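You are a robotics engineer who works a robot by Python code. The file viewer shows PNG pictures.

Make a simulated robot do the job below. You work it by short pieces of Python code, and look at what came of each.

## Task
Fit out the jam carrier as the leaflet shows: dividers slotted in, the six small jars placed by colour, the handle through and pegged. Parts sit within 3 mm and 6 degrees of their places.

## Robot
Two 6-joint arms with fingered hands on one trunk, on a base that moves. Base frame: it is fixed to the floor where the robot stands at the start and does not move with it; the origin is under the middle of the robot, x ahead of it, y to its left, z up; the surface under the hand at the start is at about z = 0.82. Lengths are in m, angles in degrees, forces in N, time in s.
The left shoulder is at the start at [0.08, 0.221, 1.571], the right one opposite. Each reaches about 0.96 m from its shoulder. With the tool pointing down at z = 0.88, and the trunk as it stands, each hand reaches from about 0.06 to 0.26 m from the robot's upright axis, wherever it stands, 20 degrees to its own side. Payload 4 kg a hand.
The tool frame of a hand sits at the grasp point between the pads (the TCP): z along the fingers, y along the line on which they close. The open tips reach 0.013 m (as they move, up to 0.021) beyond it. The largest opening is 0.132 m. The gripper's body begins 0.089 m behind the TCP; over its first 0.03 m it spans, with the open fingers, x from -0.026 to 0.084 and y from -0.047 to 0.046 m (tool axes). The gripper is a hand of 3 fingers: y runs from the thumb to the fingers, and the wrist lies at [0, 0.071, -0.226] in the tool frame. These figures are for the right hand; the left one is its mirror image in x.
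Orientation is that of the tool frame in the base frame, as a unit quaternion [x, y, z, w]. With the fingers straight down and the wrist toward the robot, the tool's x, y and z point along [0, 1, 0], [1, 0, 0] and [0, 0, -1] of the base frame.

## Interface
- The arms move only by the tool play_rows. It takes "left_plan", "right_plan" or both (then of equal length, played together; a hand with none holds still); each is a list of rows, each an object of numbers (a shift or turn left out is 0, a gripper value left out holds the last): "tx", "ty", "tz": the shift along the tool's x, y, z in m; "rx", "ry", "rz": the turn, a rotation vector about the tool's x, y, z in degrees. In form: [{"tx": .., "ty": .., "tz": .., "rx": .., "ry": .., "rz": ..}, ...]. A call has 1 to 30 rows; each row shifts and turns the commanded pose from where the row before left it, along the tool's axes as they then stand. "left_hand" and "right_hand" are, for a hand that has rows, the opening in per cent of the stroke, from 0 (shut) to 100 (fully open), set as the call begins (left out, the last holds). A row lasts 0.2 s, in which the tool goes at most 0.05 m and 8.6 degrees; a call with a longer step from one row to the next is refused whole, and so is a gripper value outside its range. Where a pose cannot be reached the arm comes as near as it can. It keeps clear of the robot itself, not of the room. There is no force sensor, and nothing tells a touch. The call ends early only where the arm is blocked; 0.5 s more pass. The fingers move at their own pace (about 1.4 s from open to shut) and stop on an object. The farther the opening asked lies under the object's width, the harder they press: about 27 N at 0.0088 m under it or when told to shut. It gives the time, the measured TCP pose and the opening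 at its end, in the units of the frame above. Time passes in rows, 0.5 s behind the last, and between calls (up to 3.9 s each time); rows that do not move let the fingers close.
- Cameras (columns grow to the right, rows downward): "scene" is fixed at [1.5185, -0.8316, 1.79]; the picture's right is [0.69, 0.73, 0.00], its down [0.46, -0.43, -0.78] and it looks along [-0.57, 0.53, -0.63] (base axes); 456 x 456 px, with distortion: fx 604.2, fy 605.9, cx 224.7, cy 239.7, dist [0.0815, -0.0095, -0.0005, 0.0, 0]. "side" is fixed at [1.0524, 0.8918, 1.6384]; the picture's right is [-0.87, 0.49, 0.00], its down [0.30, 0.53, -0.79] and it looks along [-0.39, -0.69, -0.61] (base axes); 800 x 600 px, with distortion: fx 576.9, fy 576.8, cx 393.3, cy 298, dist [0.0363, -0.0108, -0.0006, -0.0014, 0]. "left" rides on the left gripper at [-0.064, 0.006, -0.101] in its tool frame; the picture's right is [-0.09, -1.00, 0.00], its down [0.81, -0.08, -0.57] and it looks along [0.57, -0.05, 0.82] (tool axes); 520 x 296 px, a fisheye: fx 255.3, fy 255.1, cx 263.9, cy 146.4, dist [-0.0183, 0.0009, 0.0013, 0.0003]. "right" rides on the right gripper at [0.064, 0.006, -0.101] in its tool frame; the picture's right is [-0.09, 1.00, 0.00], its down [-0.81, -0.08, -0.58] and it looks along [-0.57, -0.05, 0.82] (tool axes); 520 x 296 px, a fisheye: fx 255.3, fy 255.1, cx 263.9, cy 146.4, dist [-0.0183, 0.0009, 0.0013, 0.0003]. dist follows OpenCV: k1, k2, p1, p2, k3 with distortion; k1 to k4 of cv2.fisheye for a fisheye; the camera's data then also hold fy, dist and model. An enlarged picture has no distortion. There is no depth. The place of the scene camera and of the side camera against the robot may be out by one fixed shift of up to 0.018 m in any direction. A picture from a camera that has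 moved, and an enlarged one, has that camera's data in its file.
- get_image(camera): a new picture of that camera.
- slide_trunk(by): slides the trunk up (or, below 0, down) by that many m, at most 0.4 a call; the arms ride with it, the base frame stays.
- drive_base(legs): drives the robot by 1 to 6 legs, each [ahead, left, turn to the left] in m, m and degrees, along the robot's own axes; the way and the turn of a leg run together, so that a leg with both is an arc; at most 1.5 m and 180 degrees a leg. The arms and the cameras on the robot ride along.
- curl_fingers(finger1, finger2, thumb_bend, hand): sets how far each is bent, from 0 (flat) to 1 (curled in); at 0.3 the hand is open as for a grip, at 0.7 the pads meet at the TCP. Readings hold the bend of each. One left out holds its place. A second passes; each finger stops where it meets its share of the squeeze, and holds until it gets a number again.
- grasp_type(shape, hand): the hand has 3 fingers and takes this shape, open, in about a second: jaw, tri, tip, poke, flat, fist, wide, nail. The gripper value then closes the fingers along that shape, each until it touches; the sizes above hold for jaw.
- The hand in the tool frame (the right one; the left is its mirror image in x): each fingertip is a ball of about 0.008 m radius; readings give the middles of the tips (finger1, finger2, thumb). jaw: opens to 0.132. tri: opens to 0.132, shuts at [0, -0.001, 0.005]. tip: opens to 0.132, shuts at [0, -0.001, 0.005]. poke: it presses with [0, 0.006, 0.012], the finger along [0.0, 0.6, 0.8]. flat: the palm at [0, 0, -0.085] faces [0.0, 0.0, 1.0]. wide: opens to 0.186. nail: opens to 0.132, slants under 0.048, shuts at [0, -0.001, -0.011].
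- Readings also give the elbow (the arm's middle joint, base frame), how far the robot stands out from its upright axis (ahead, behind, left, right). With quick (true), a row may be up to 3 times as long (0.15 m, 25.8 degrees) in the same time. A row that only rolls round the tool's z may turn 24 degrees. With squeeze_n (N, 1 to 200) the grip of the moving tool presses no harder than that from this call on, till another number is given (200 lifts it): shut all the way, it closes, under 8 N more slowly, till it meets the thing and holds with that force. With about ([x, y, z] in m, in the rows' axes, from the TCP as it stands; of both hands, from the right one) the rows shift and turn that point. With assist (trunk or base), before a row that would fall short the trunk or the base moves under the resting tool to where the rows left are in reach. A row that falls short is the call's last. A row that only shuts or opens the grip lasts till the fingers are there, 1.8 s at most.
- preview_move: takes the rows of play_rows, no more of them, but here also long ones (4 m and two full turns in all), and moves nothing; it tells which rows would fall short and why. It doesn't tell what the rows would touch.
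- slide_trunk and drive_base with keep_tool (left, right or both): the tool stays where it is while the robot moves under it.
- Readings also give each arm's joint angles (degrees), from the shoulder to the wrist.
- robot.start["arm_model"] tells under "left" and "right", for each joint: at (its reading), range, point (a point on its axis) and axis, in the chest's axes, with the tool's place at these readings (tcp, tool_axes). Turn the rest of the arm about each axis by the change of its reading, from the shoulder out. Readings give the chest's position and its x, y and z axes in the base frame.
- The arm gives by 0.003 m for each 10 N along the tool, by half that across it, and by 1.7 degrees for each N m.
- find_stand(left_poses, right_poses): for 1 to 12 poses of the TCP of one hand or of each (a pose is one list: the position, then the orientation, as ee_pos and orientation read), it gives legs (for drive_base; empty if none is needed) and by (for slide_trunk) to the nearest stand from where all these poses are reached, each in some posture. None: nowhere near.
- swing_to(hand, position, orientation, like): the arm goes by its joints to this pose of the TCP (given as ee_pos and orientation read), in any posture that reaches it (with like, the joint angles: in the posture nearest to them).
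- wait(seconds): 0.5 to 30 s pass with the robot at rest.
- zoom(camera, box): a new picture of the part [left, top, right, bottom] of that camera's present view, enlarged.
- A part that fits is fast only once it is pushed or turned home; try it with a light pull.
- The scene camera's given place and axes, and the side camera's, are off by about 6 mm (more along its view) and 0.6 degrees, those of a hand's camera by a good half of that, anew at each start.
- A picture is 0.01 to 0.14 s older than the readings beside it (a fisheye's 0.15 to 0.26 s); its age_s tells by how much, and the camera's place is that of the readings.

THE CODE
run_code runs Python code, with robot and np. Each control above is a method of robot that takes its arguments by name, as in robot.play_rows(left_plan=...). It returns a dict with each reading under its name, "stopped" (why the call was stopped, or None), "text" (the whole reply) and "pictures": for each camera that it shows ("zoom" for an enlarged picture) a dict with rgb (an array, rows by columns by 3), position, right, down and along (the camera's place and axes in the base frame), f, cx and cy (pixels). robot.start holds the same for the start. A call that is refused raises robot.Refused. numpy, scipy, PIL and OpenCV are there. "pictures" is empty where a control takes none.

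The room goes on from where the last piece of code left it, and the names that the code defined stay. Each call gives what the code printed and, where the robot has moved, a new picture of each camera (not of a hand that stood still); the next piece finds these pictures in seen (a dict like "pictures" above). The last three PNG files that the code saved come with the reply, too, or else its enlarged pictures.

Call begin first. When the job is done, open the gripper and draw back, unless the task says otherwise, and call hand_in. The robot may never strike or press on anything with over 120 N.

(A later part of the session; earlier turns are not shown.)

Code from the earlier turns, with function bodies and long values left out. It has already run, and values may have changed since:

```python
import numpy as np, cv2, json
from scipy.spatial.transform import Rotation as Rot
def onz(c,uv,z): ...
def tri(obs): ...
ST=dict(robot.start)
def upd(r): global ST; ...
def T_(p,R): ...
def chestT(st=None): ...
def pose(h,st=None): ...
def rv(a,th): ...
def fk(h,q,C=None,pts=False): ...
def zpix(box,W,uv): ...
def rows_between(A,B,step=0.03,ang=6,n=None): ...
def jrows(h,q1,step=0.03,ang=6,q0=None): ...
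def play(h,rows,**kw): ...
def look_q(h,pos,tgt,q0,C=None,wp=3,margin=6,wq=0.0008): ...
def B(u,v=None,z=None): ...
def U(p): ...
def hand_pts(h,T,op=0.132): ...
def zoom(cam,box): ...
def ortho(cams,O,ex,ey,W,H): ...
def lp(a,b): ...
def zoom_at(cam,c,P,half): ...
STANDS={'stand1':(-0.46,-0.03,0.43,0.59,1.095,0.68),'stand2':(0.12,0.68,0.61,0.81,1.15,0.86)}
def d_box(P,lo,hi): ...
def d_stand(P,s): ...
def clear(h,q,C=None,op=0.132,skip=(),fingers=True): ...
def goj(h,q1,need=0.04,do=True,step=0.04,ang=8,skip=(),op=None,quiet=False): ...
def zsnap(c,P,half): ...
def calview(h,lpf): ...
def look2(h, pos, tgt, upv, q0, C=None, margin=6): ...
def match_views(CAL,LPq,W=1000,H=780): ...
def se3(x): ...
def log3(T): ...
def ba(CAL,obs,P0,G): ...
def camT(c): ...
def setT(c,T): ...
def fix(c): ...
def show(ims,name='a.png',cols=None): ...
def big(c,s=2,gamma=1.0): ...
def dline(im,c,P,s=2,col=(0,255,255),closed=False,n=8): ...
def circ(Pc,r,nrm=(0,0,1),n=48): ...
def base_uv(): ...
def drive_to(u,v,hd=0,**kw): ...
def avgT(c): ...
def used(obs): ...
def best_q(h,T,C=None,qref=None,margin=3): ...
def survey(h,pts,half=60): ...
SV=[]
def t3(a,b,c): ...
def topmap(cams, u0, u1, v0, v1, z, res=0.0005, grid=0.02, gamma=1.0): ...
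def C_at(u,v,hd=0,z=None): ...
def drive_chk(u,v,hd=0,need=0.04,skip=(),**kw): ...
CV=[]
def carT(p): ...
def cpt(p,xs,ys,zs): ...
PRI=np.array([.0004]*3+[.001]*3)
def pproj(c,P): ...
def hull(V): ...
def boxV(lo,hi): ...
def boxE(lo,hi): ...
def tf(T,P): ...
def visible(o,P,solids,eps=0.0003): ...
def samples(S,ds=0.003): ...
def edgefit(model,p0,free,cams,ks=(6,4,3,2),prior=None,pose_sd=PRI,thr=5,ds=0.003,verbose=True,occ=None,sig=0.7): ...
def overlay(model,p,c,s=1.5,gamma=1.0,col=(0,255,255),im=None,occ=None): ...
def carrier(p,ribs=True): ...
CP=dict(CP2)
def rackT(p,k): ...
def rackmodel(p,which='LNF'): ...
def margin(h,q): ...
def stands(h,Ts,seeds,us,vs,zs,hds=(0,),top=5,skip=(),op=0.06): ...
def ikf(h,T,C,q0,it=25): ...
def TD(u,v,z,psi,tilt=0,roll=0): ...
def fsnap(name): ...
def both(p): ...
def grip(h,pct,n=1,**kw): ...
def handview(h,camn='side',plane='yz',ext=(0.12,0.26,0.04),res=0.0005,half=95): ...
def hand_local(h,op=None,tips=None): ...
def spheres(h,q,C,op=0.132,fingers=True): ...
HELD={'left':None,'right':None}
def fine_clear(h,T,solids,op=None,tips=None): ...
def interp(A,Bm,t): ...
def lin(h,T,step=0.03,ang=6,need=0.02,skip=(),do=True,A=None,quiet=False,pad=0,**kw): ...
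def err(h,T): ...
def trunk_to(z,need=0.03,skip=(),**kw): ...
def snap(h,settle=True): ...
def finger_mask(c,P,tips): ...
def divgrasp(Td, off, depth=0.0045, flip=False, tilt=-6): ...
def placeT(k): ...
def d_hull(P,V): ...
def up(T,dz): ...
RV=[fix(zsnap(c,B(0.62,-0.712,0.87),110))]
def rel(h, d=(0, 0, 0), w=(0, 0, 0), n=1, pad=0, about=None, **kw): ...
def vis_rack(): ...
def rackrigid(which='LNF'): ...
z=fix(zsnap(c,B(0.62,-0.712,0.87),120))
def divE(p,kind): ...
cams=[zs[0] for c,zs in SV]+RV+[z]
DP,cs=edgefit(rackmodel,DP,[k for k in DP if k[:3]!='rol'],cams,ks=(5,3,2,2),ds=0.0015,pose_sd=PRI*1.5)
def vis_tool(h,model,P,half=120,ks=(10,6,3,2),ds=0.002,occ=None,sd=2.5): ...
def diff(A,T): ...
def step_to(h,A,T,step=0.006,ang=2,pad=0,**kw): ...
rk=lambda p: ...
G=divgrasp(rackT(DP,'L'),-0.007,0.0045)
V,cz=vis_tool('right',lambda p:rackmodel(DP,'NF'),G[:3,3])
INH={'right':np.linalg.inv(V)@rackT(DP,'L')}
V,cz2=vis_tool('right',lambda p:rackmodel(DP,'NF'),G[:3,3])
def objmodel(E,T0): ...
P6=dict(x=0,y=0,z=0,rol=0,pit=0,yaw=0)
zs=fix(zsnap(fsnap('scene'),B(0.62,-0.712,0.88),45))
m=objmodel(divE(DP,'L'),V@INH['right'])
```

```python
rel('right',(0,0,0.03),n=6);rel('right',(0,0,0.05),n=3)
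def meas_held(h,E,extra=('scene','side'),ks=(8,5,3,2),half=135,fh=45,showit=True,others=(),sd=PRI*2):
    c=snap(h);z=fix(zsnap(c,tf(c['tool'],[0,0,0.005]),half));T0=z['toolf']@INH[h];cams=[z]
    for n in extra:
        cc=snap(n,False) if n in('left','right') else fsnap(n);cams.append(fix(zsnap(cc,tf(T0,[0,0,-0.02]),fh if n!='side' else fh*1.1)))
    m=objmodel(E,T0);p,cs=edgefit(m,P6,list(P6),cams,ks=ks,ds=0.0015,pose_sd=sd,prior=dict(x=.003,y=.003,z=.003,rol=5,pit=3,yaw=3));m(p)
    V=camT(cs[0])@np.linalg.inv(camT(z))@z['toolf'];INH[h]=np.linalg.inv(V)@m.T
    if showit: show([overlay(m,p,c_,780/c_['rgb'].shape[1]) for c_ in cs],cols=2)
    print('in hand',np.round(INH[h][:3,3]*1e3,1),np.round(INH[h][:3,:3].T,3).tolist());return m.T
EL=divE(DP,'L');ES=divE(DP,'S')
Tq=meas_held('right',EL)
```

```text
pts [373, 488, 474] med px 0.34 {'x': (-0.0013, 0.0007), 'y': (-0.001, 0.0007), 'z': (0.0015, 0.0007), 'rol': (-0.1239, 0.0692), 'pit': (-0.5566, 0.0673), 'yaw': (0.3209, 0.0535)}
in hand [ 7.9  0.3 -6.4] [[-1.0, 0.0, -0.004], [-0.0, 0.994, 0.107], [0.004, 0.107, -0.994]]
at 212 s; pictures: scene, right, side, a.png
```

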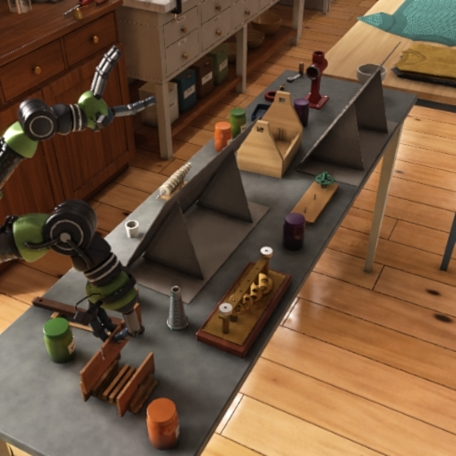

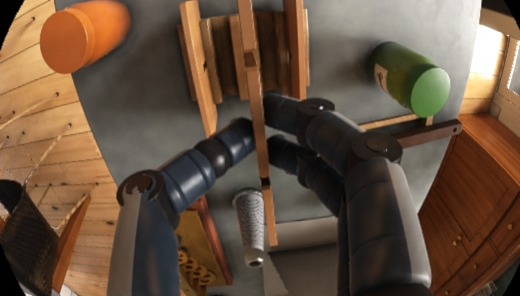

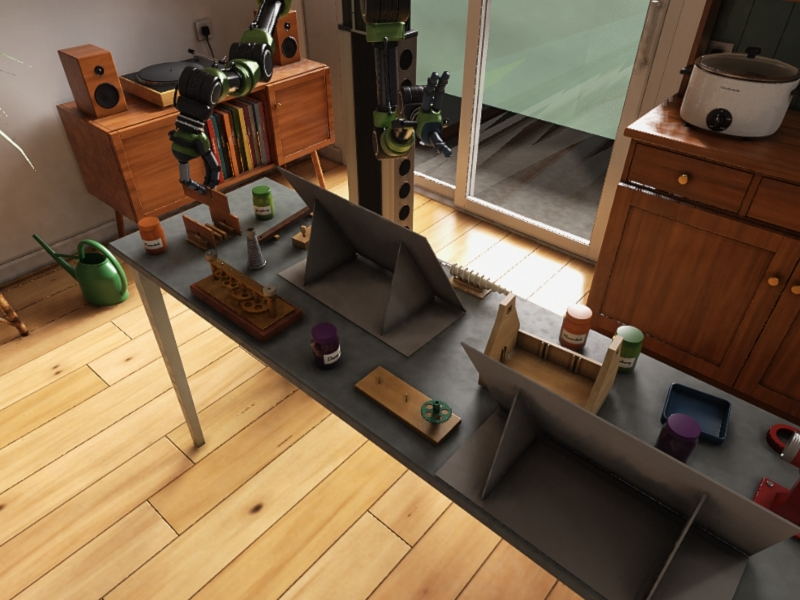

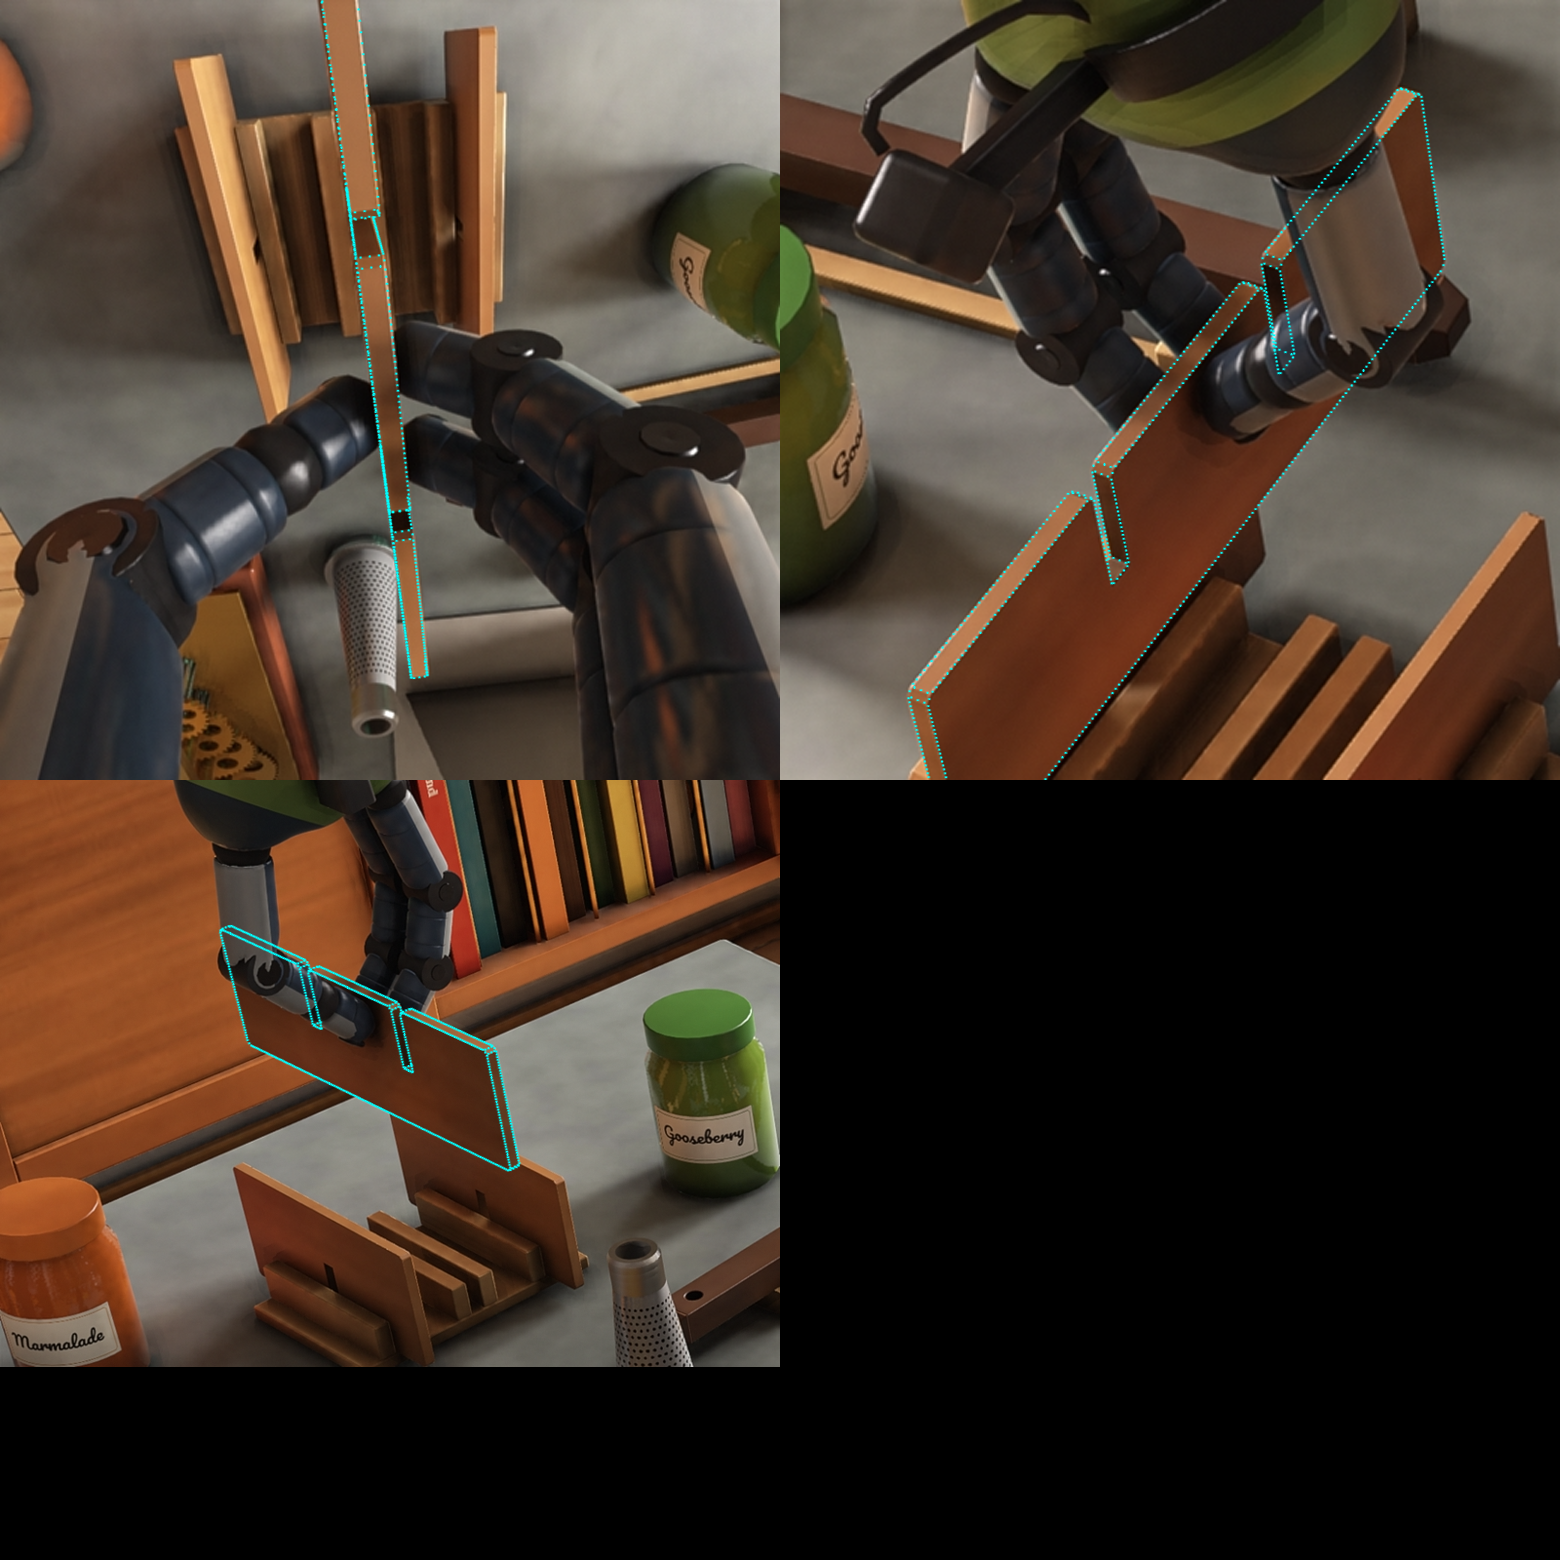

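```python
def set_held(h,E): HELD[h]=tf(INH[h],np.unique(np.round(np.vstack([np.array(E[0]).reshape(-1,3)[::6],np.vstack(E[1])]),3),axis=0))
set_held('right',EL)
rel('right',(0,0,0.04),n=2)
trunk_to(1.58)
Gp=placeT('L')@np.linalg.inv(INH['right'])
o=stands('right',[up(Gp,0.18),Gp],[ST['right_joint angles']],(-0.06,-0.1,-0.14),(-0.05,0.0,0.05),(1.3,1.35,1.4),top=6)
drive_chk(-0.10,0.0)
```

```text
trunk 1.5747 clear 0.060
m26 -0.06 0.0 0 1.4 [[-43, 49, 0, 65, -20, -87, -146], [-43, 46, 0, 41, -23, -61, -135]]
m24 -0.06 -0.05 0 1.3 [[-46, 63, 0, 55, -22, -91, -145], [-46, 54, 0, 42, -23, -71, -136]]
m23 -0.1 0.0 0 1.35 [[-41, 58, 0, 56, -19, -86, -148], [-41, 54, 0, 35, -22, -62, -138]]
m23 -0.06 0.0 0 1.35 [[-43, 53, 0, 68, -20, -92, -148], [-43, 45, 0, 51, -22, -70, -139]]
m23 -0.1 0.0 0 1.3 [[-41, 62, 0, 58, -19, -91, -149], [-41, 53, 0, 45, -20, -70, -142]]
m22 -0.06 0.05 0 1.4 [[-39, 44, 0, 76, -19, -91, -150], [-40, 38, 0, 56, -20, -66, -142]]
drive clear (np.float64(0.13334492415234384), 'stand1', np.int64(79), 'right', np.float64(0.8717948717948718))
base [-0.1229 -0.0231  0.9   ]
at 223 s; pictures: scene, right, left, side
```

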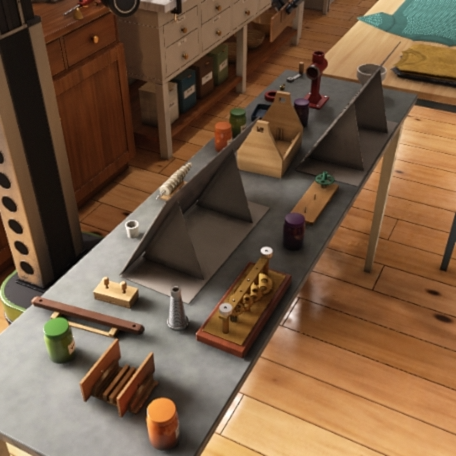

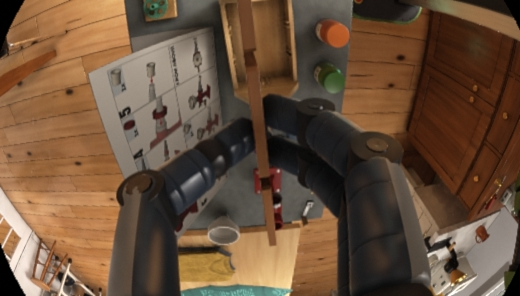

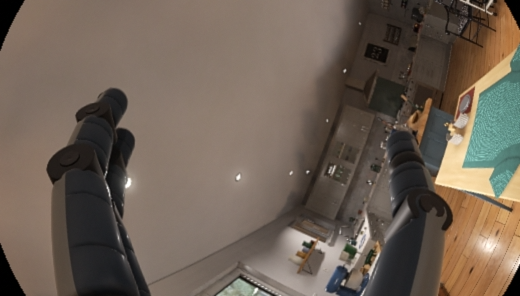

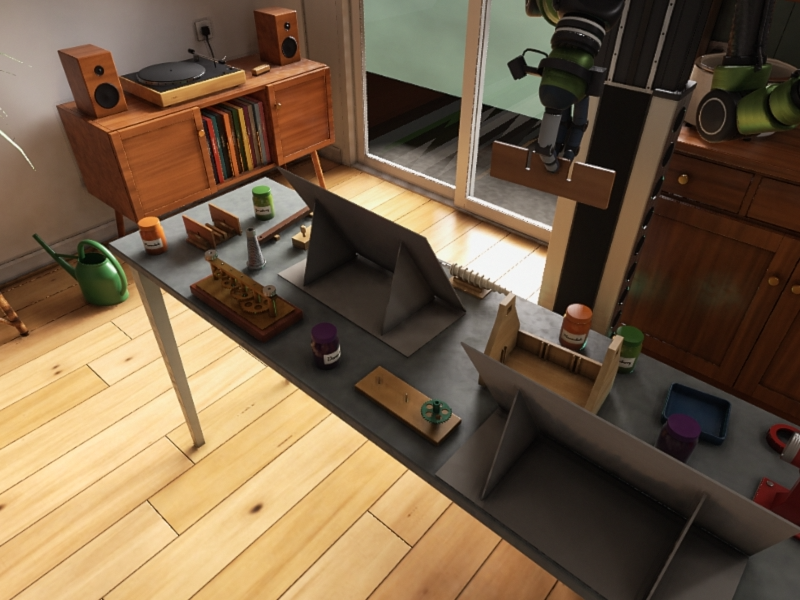

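```python
drive_chk(-0.08,0.01)
C=C_at(*base_uv(),1.35);q,e=ikf('right',up(Gp,0.20),C,ST['right_joint angles']);print(np.round(q),e)
goj('right',q);trunk_to(1.35,need=0.015)
def body_mask(c,P):
    ok=np.ones(len(P),bool);o=c['position'];D=P-o;L=np.linalg.norm(D,axis=1);D=D/L[:,None];raw=c['raw'].get('parent',c['raw'])
    for h,(Q,R) in raw.get('body',{}).items():
        if h==raw['cam']: continue
        Q=Q-o;al=D@Q.T;d2=(Q**2).sum(1)-al**2;ok&=~((d2<(R+0.002)**2)&(al-0.006<L[:,None])&(al>0)).any(1)
    return ok
_fm=finger_mask
def finger_mask(c,P,tips): return _fm(c,P,tips)&body_mask(c,P)
def body():
    o={}
    for h in('left','right'):
        T,P=fk(h,ST[h+'_joint angles'],chestT(),True);Lp,Lr,nf=hand_local(h,tips=ST[h+'_fingertips'])
        o[h]=(np.vstack([tf(pose(h),Lp)]+[P[4]+(P[5]-P[4])*t for t in np.linspace(0,1,6)]),np.r_[Lr,[0.05]*6])
    return o
def snap(h,settle=True):
    if settle: upd(robot.wait(seconds=0.6))
    r=robot.get_image(camera=h);upd(r);c=r['pictures'][h];c['cam']=h;hand=h in('left','right')
    c['tool']=pose(h) if hand else None;c['tips']=ST[h+'_fingertips'] if hand else None;c['body']=body()
    return c
def fsnap(n): return snap(n,False)
sdc=fix(fsnap('side'));scc=fix(fsnap('scene'))
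print('stand2 corner',U(tri([(sdc,(462,343)),(CV[3][0],(50,35))])[0]),U(tri([(sdc,(462,343)),(CV[3][0],(50,35))])[0]),tri([(sdc,(462,343)),(CV[3][0],(50,35))])[1])
print('stand2 foot',U(onz(CV[3][0],(193,136),0.823)),'stand1 top',U(tri([(sdc,(426,238)),(scc,(256,121))])[0]))
```

```text
drive clear (np.float64(0.16752296082883306), 'stand1', np.int64(76), 'right', np.float64(0.0))
base [-0.0811  0.0079 -0.1   ]
[ -41.   55.    0.   66.  -19.  -93. -150.] 1.1016063781066756e-05
rows 3 clear (np.float64(0.18270366063941093), 'stand1', np.int64(79))
right [-41.4, 55.1, 0.0, 65.9, -19.5, -92.5, -149.4] [0.5329 0.2193 1.3026]
trunk 1.3528 clear 0.037
stand2 corner [0.7861 0.183  1.0883] [0.7861 0.183  1.0883] [0.0038 0.0038]
stand2 foot [0.6354 0.1739 0.823 ] stand1 top [ 0.5899 -0.0404  1.0744]
at 230 s; pictures: scene, right, left, side
```

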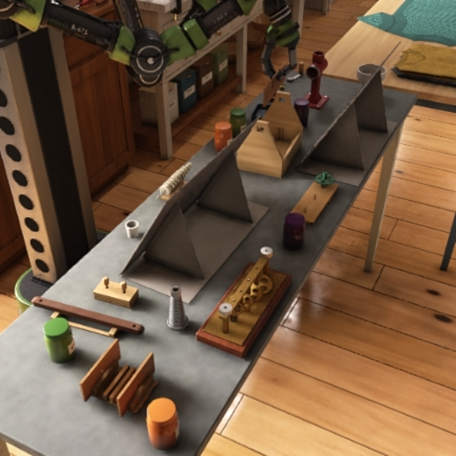

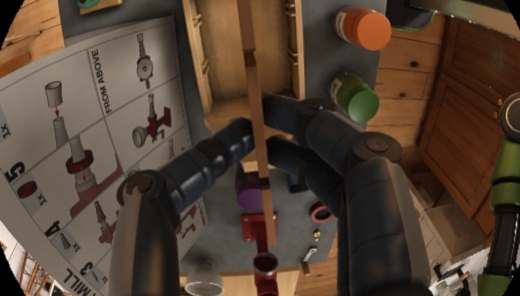

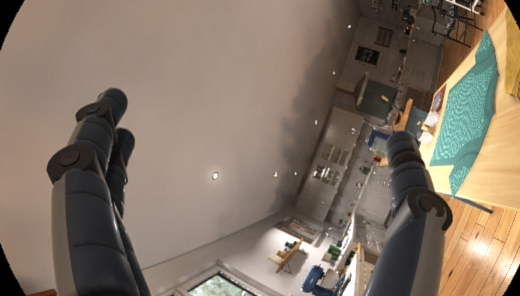

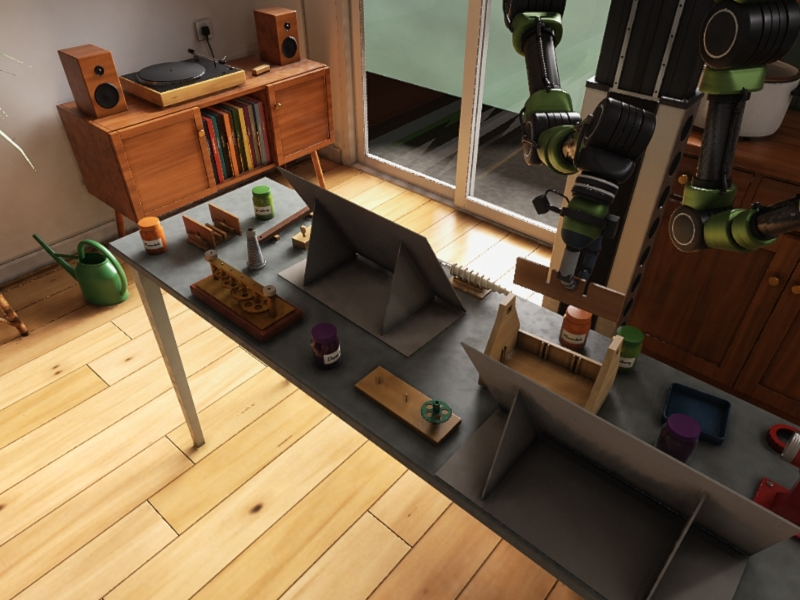

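```python
STANDS['stand2']=(0.16,0.62,0.63,0.785,1.10,0.86);STANDS['stand1']=(-0.46,-0.035,0.428,0.587,1.092,0.68)
OCC=[hull(B(np.array([(u+du,v,z) for u,z in((u0,0.82),(u1,z1)) for du in(-0.002,0.007) for v in(v0,v1)]))) for u0,u1,z1,v0,v1 in((0.635,0.79,1.095,0.17,0.6),(0.432,0.59,1.088,-0.45,-0.037))]
PLACED=[]   # (E, pose in the carrier frame)
def carrier_full(p):
    S,so=carrier(p);S=list(S);T=carT(p)
    for E,Tl in PLACED:
        S+=list(tf(T@Tl,E[0])) if len(E[0]) else [];so=so+[tf(T@Tl,V) for V in E[1]]
    return S,so
def meas_rel(h,E,extra=('scene','side'),ks=(7,4,3,2),showit=True,half=140,at=None,prior=None,ds=0.002,gamma=0.8,fh=(48,85)):
    global CP
    c=snap(h);z=fix(zsnap(c,tf(c['tool'],[0,0,0.01]),half));T0=z['toolf']@INH[h];cams=[z]
    ctr_=(T0[:3,3]*0.5+tf(carT(CP),[0,0,0.07])*0.5) if at is None else at
    for n in extra:
        cc=snap(n,False);cams.append(fix(zsnap(cc,ctr_,{'scene':fh[0],'side':fh[1]}.get(n,100))))
    cams=[c_ for c_ in cams if c_ is not None]
    mo=objmodel(E,T0);Tc0=carT(CP);S0,so0=carrier_full(CP);Ti=np.linalg.inv(Tc0);S0=tf(Ti,np.array(S0));so0=[tf(Ti,V) for V in so0]
    def m(p):
        T=carT(dict(CP,cu=p['cu'],cv=p['cv'],yaw=p['yawc'],z0=p['z0']));a,b=mo(p)
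        return np.vstack([tf(T,S0),a]),[tf(T,V) for V in so0]+b
    p0=dict(P6,cu=CP['cu'],cv=CP['cv'],yawc=CP['yaw'],z0=CP['z0'])
    pr=dict(x=.0015,y=.0015,z=.0015,rol=1.5,pit=1,yaw=1,cu=.002,cv=.002,yawc=1,z0=0.0003);pr.update(prior or {})
    p,cs=edgefit(m,p0,list(p0),cams,ks=ks,ds=ds,pose_sd=PRI*2,prior=pr,occ=OCC,verbose=False);m(p)
    V=camT(cs[0])@np.linalg.inv(camT(z))@z['toolf'];old=INH[h];INH[h]=np.linalg.inv(V)@mo.T;d=log3(np.linalg.inv(old)@INH[h])
    dc=np.array([p['cu']-CP['cu'],p['cv']-CP['cv']])*1e3;dy=p['yawc']-CP['yaw'];CP=dict(CP,cu=p['cu'],cv=p['cv'],yaw=p['yawc'])
    Tc=carT(dict(CP,z0=p['z0']))
    print('carrier moved',np.round(dc,1),round(dy,2),'| slip in hand',np.round(d[:3]*1e3,1),np.round(np.degrees(d[3:]),1))
    if showit: show([overlay(m,p,c_,780/c_['rgb'].shape[1],gamma,occ=OCC) for c_ in cs],cols=2)
    meas_rel.last=(m,p,cs)
    return V,mo.T,Tc
def cdiff(To,Tc,Tl):
    D=np.linalg.inv(Tc)@To;return np.round((D[:3,3]-Tl[:3,3])*1e3,1),np.round(np.degrees(Rot.from_matrix(D[:3,:3]@Tl[:3,:3].T).as_rotvec()),2)
def placeL(k):
    z=CP['tf']+DP['H'];return T_([0,0,z],rv([0,0,1],np.pi/2)) if k=='L' else T_([0,k*CP['py'],z],np.eye(3))
TL=placeL('L')
V,To,Tc=meas_rel('right',EL,showit=False);print(cdiff(To,Tc,TL))
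step_to('right',V,Tc@up(TL,0.165)@np.linalg.inv(INH['right']),0.01)
V,To,Tc=meas_rel('right',EL);print(cdiff(To,Tc,TL))
```

```text
carrier moved [-0.1 -0.8] 0.01 | slip in hand [-0.2 -0.5 -0.1] [ 0.3 -0.3 -0. ]
(array([  3.6,   0.2, 197.6]), array([ 0.25,  0.44, -0.1 ]))
carrier moved [0.3 0.1] -0.03 | slip in hand [ 0.2  0.  -0.4] [0.3 0.  0. ]
(array([ -1.3,  -0.1, 165.5]), array([-0.11,  0.21, -0.07]))
at 232 s; pictures: scene, right, side, a.png
```

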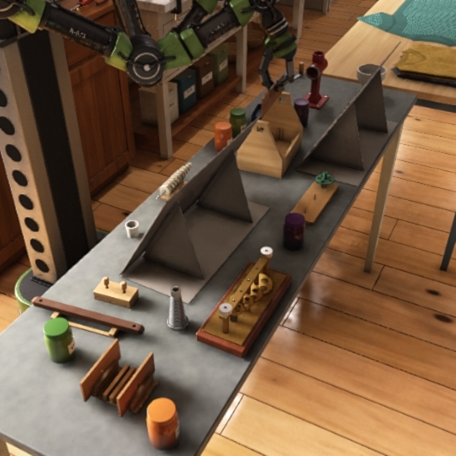

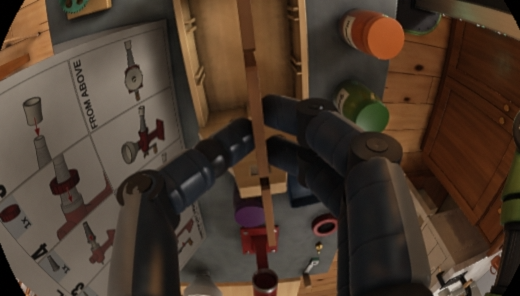

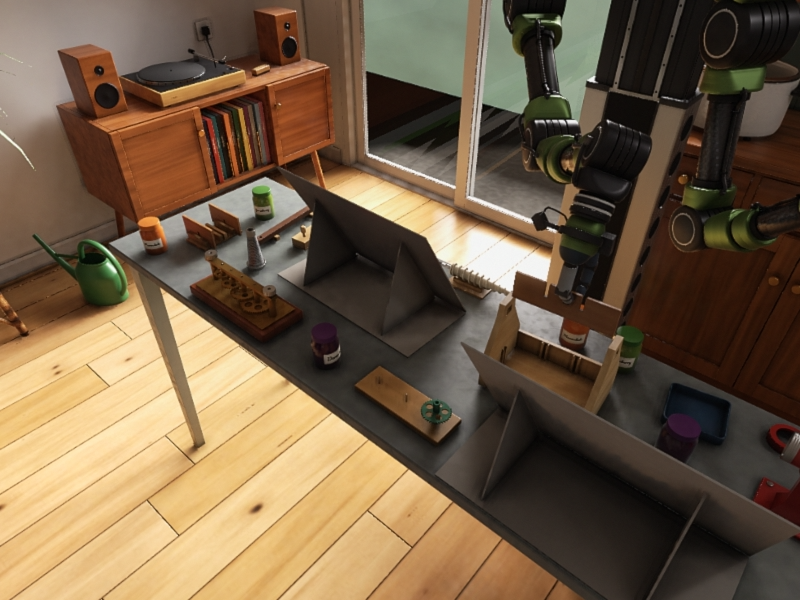

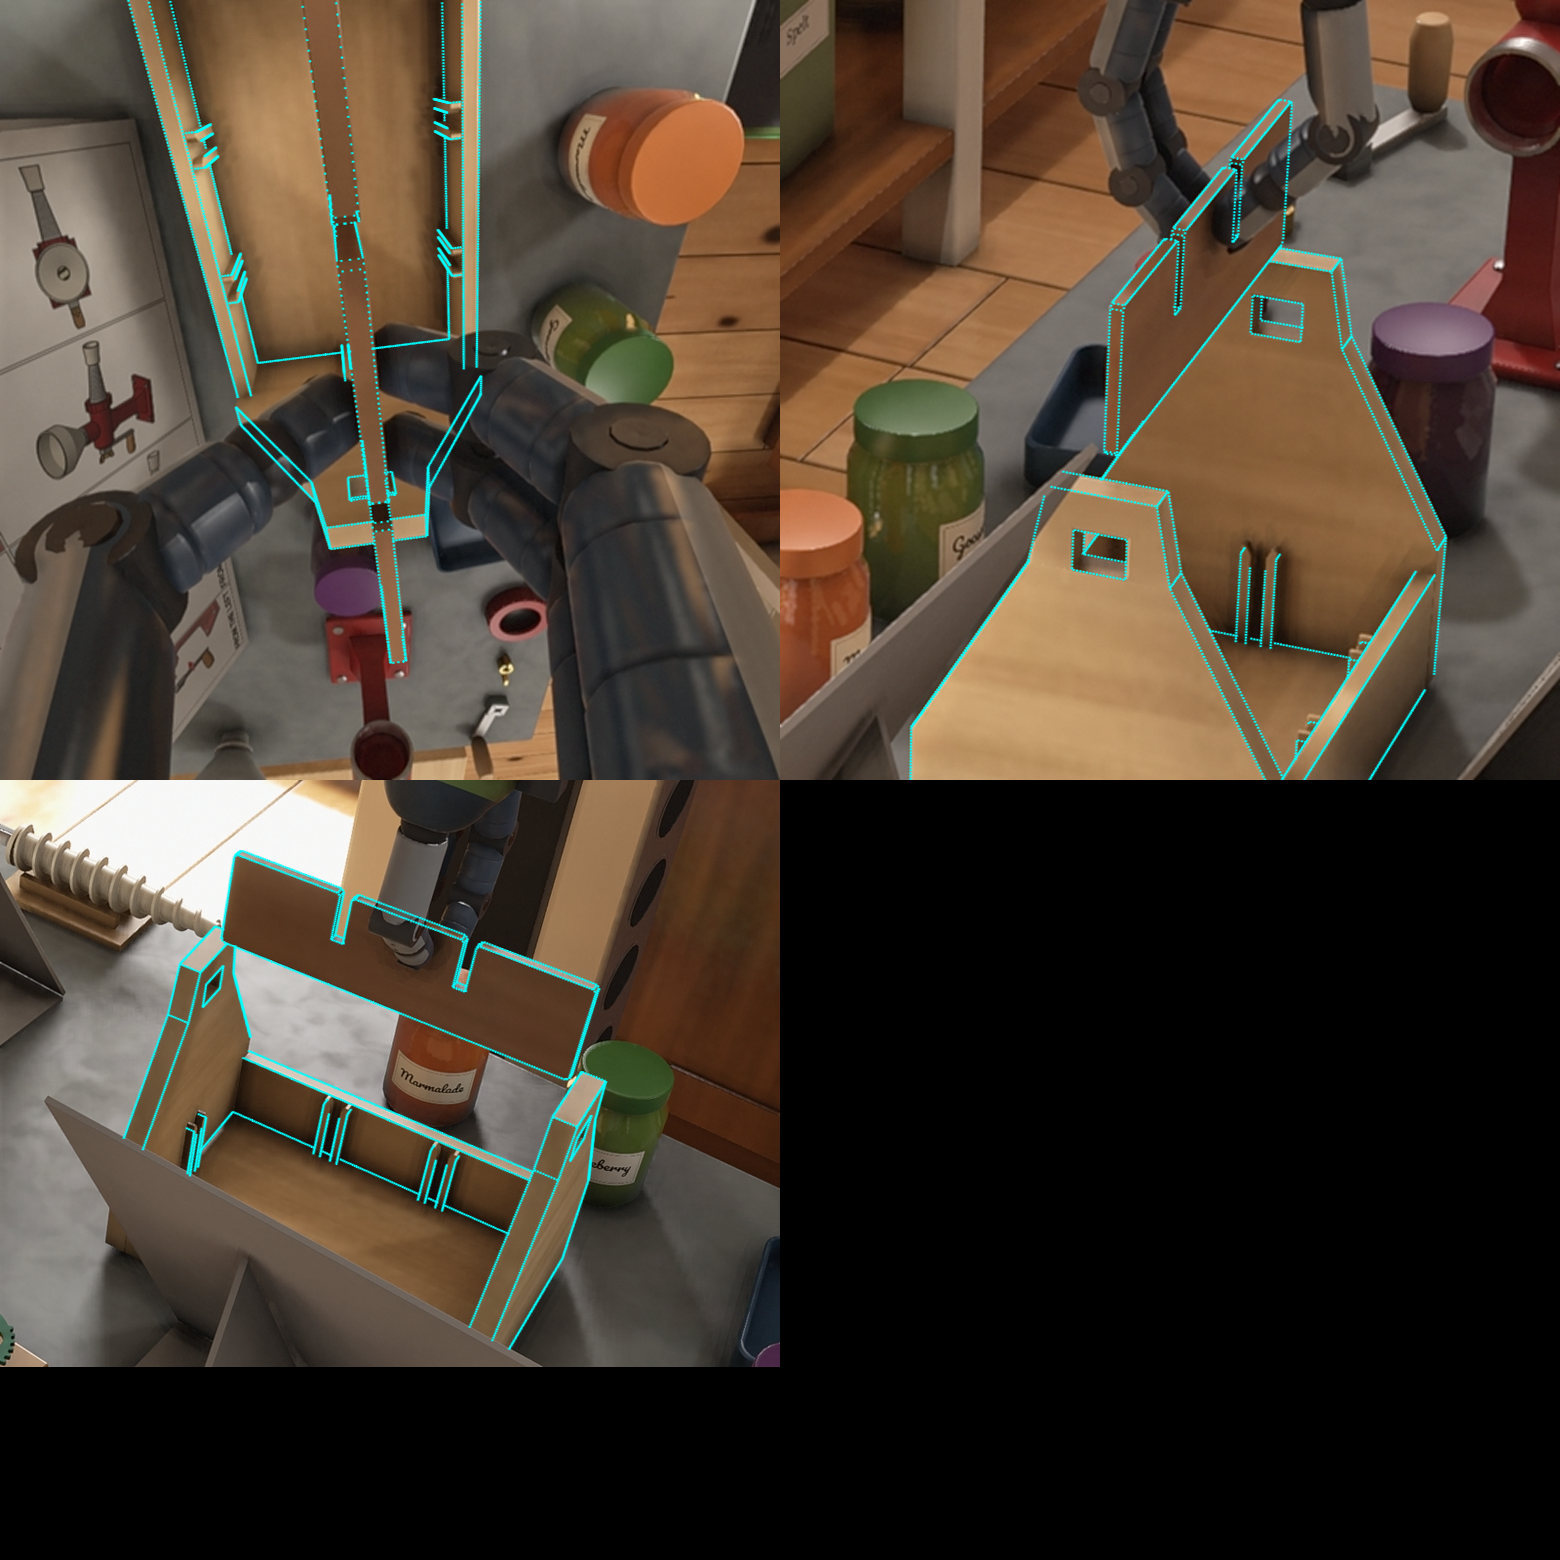

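```python
def goal(h,Tc,Tl,dz=0,yaw=0,dx=0,dy=0):
    N=Tl.copy();N[:3,:3]=rv([0,0,1],np.radians(yaw))@N[:3,:3];N[:3,3]+=[dx,dy,dz];return Tc@N@np.linalg.inv(INH[h])
print([fine_clear('right',goal('right',Tc,TL,dz,y),carrier(CP)[1],0.012) for dz,y in((0.05,-14),(0.05,0),(0,0))])
A=goal('right',Tc,TL,0.165,-14);step_to('right',V,A,0.01,4)
V,To,Tc=meas_rel('right',EL,showit=False);print(cdiff(To,Tc,TL))
A=goal('right',Tc,TL,0.14,-14);step_to('right',V,A,0.005,4)
V,To,Tc=meas_rel('right',EL,showit=False);d=cdiff(To,Tc,TL);print(d)
if abs(d[0][1])<2 and abs(d[0][2]-140)<2.5:
    step_to('right',V,goal('right',Tc,TL,0.05,-14),0.008,4)
    V,To,Tc=meas_rel('right',EL);print(cdiff(To,Tc,TL))
```

```text
[(0.0319, 2, [0.068, 0.006, -0.106]), (0.0319, 2, [0.068, 0.006, -0.106]), (0.014, 2, [0.07, 0.006, -0.125])]
carrier moved [-0.2  0.3] 0.01 | slip in hand [0. 0. 0.] [0.1 0.1 0.1]
(array([  1.9,   0.5, 163.3]), array([ -0.01,   0.18, -13.63]))
carrier moved [-0.2 -0.1] -0.01 | slip in hand [-0.  -0.  -0.1] [-0.1  0.  -0. ]
(array([ -0.9,   0.2, 139.6]), array([ -0.04,   0.2 , -14.18]))
carrier moved [ 0.  -0.4] 0.02 | slip in hand [ 0.2 -0.   0. ] [-0.2 -0.1  0. ]
(array([ 1.4,  1.3, 51.2]), array([ -0.01,  -0.28, -13.62]))
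at 240 s; pictures: scene, right, side, a.png
```

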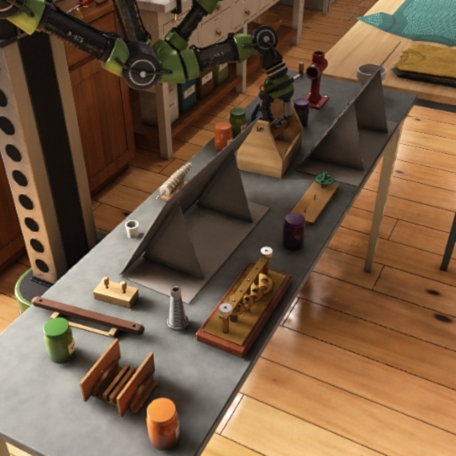

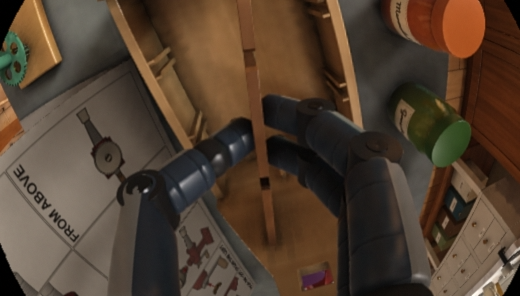

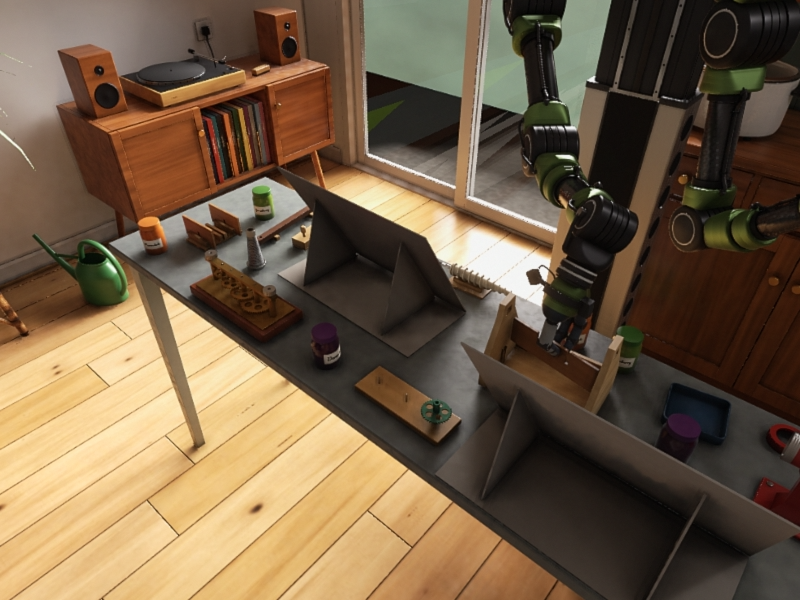

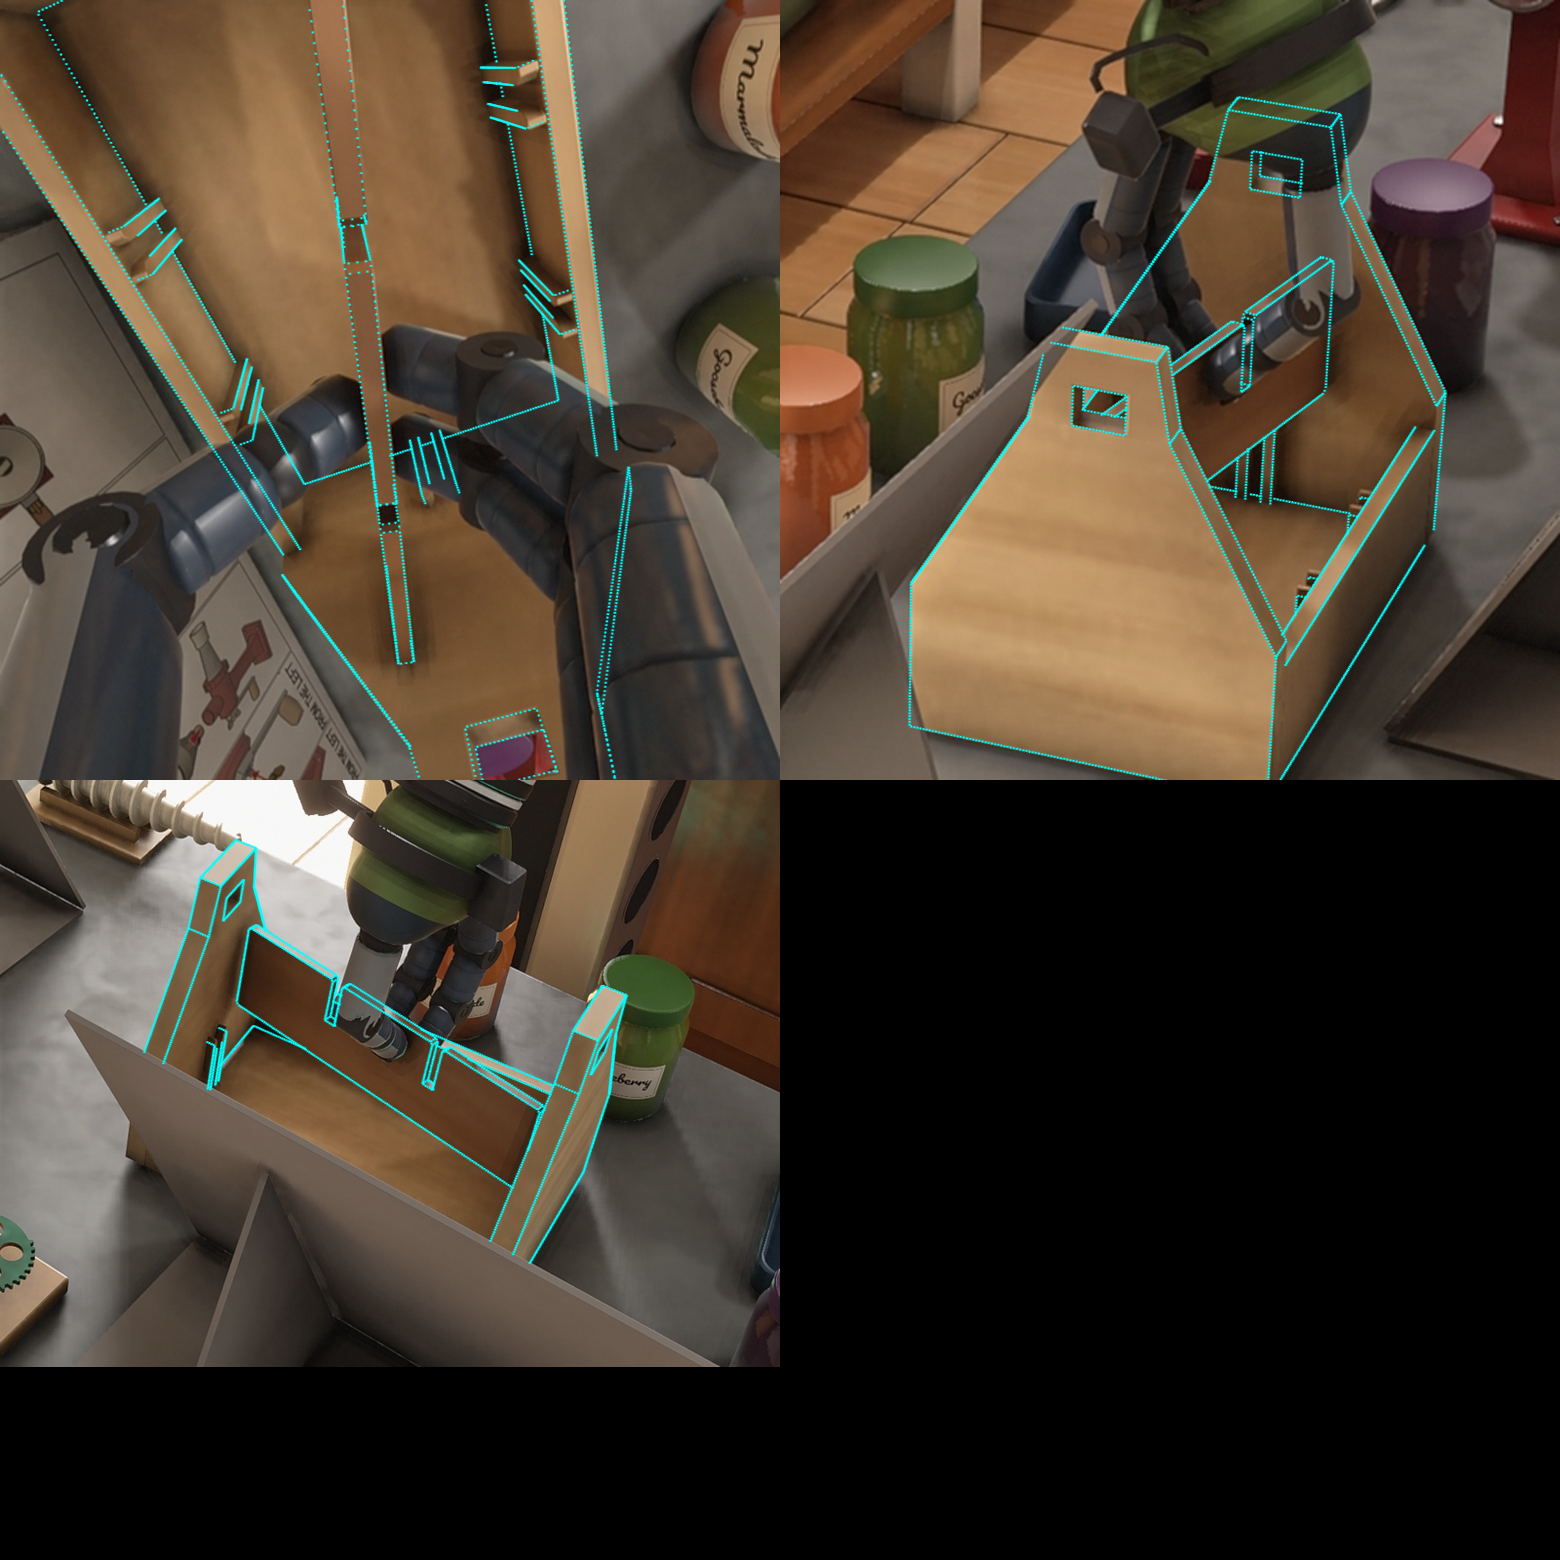

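```python
_hl=hand_local
def hand_local(h,op=None,tips=None):
    P,R,nf=_hl(h,op,tips);s=1 if h=='right' else -1
    return np.vstack([P,[-0.042*s,0,-0.122]]),np.r_[R,0.018],nf
EST={}
def sv(h,V,T,step=0.005,ang=2,g=0.55,**kw):
    # damped step: blend the pose last asked for with the pose seen
    A=V if EST.get(h) is None else interp(EST[h],V,g)
    r=step_to(h,A,T,step,ang,**kw);EST[h]=T if r and not r.get('stopped') else None;return r
EST['right']=goal('right',Tc,TL,0.05,-14)
sv('right',V,goal('right',Tc,TL,0.05,-6),ang=3)
V,To,Tc=meas_rel('right',EL,showit=False);print(cdiff(To,Tc,TL))
sv('right',V,goal('right',Tc,TL,0.047,0),ang=2)
V,To,Tc=meas_rel('right',EL,showit=False);print(cdiff(To,Tc,TL))
sv('right',V,goal('right',Tc,TL,0.041,0),0.003)
V,To,Tc=meas_rel('right',EL);print(cdiff(To,Tc,TL))
```

```text
carrier moved [ 0.3 -0.5] 0.0 | slip in hand [-0.1  0.   0.2] [ 0.  -0.1 -0. ]
(array([ 0.1, -0.3, 49.5]), array([-0.19, -0.1 , -6.05]))
carrier moved [-0.5  0.4] -0.01 | slip in hand [-0.1 -0.  -0.1] [0.2 0.2 0. ]
(array([ 0.4,  0.2, 47.2]), array([-0.21, -0.  , -0.05]))
carrier moved [0.2 0.4] -0.02 | slip in hand [0.1 0.  0.1] [-0.  -0.1  0.2]
(array([ 0.4, -0.6, 41.7]), array([-0.16,  0.  ,  0.14]))
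at 245 s; pictures: scene, right, side, a.png
```

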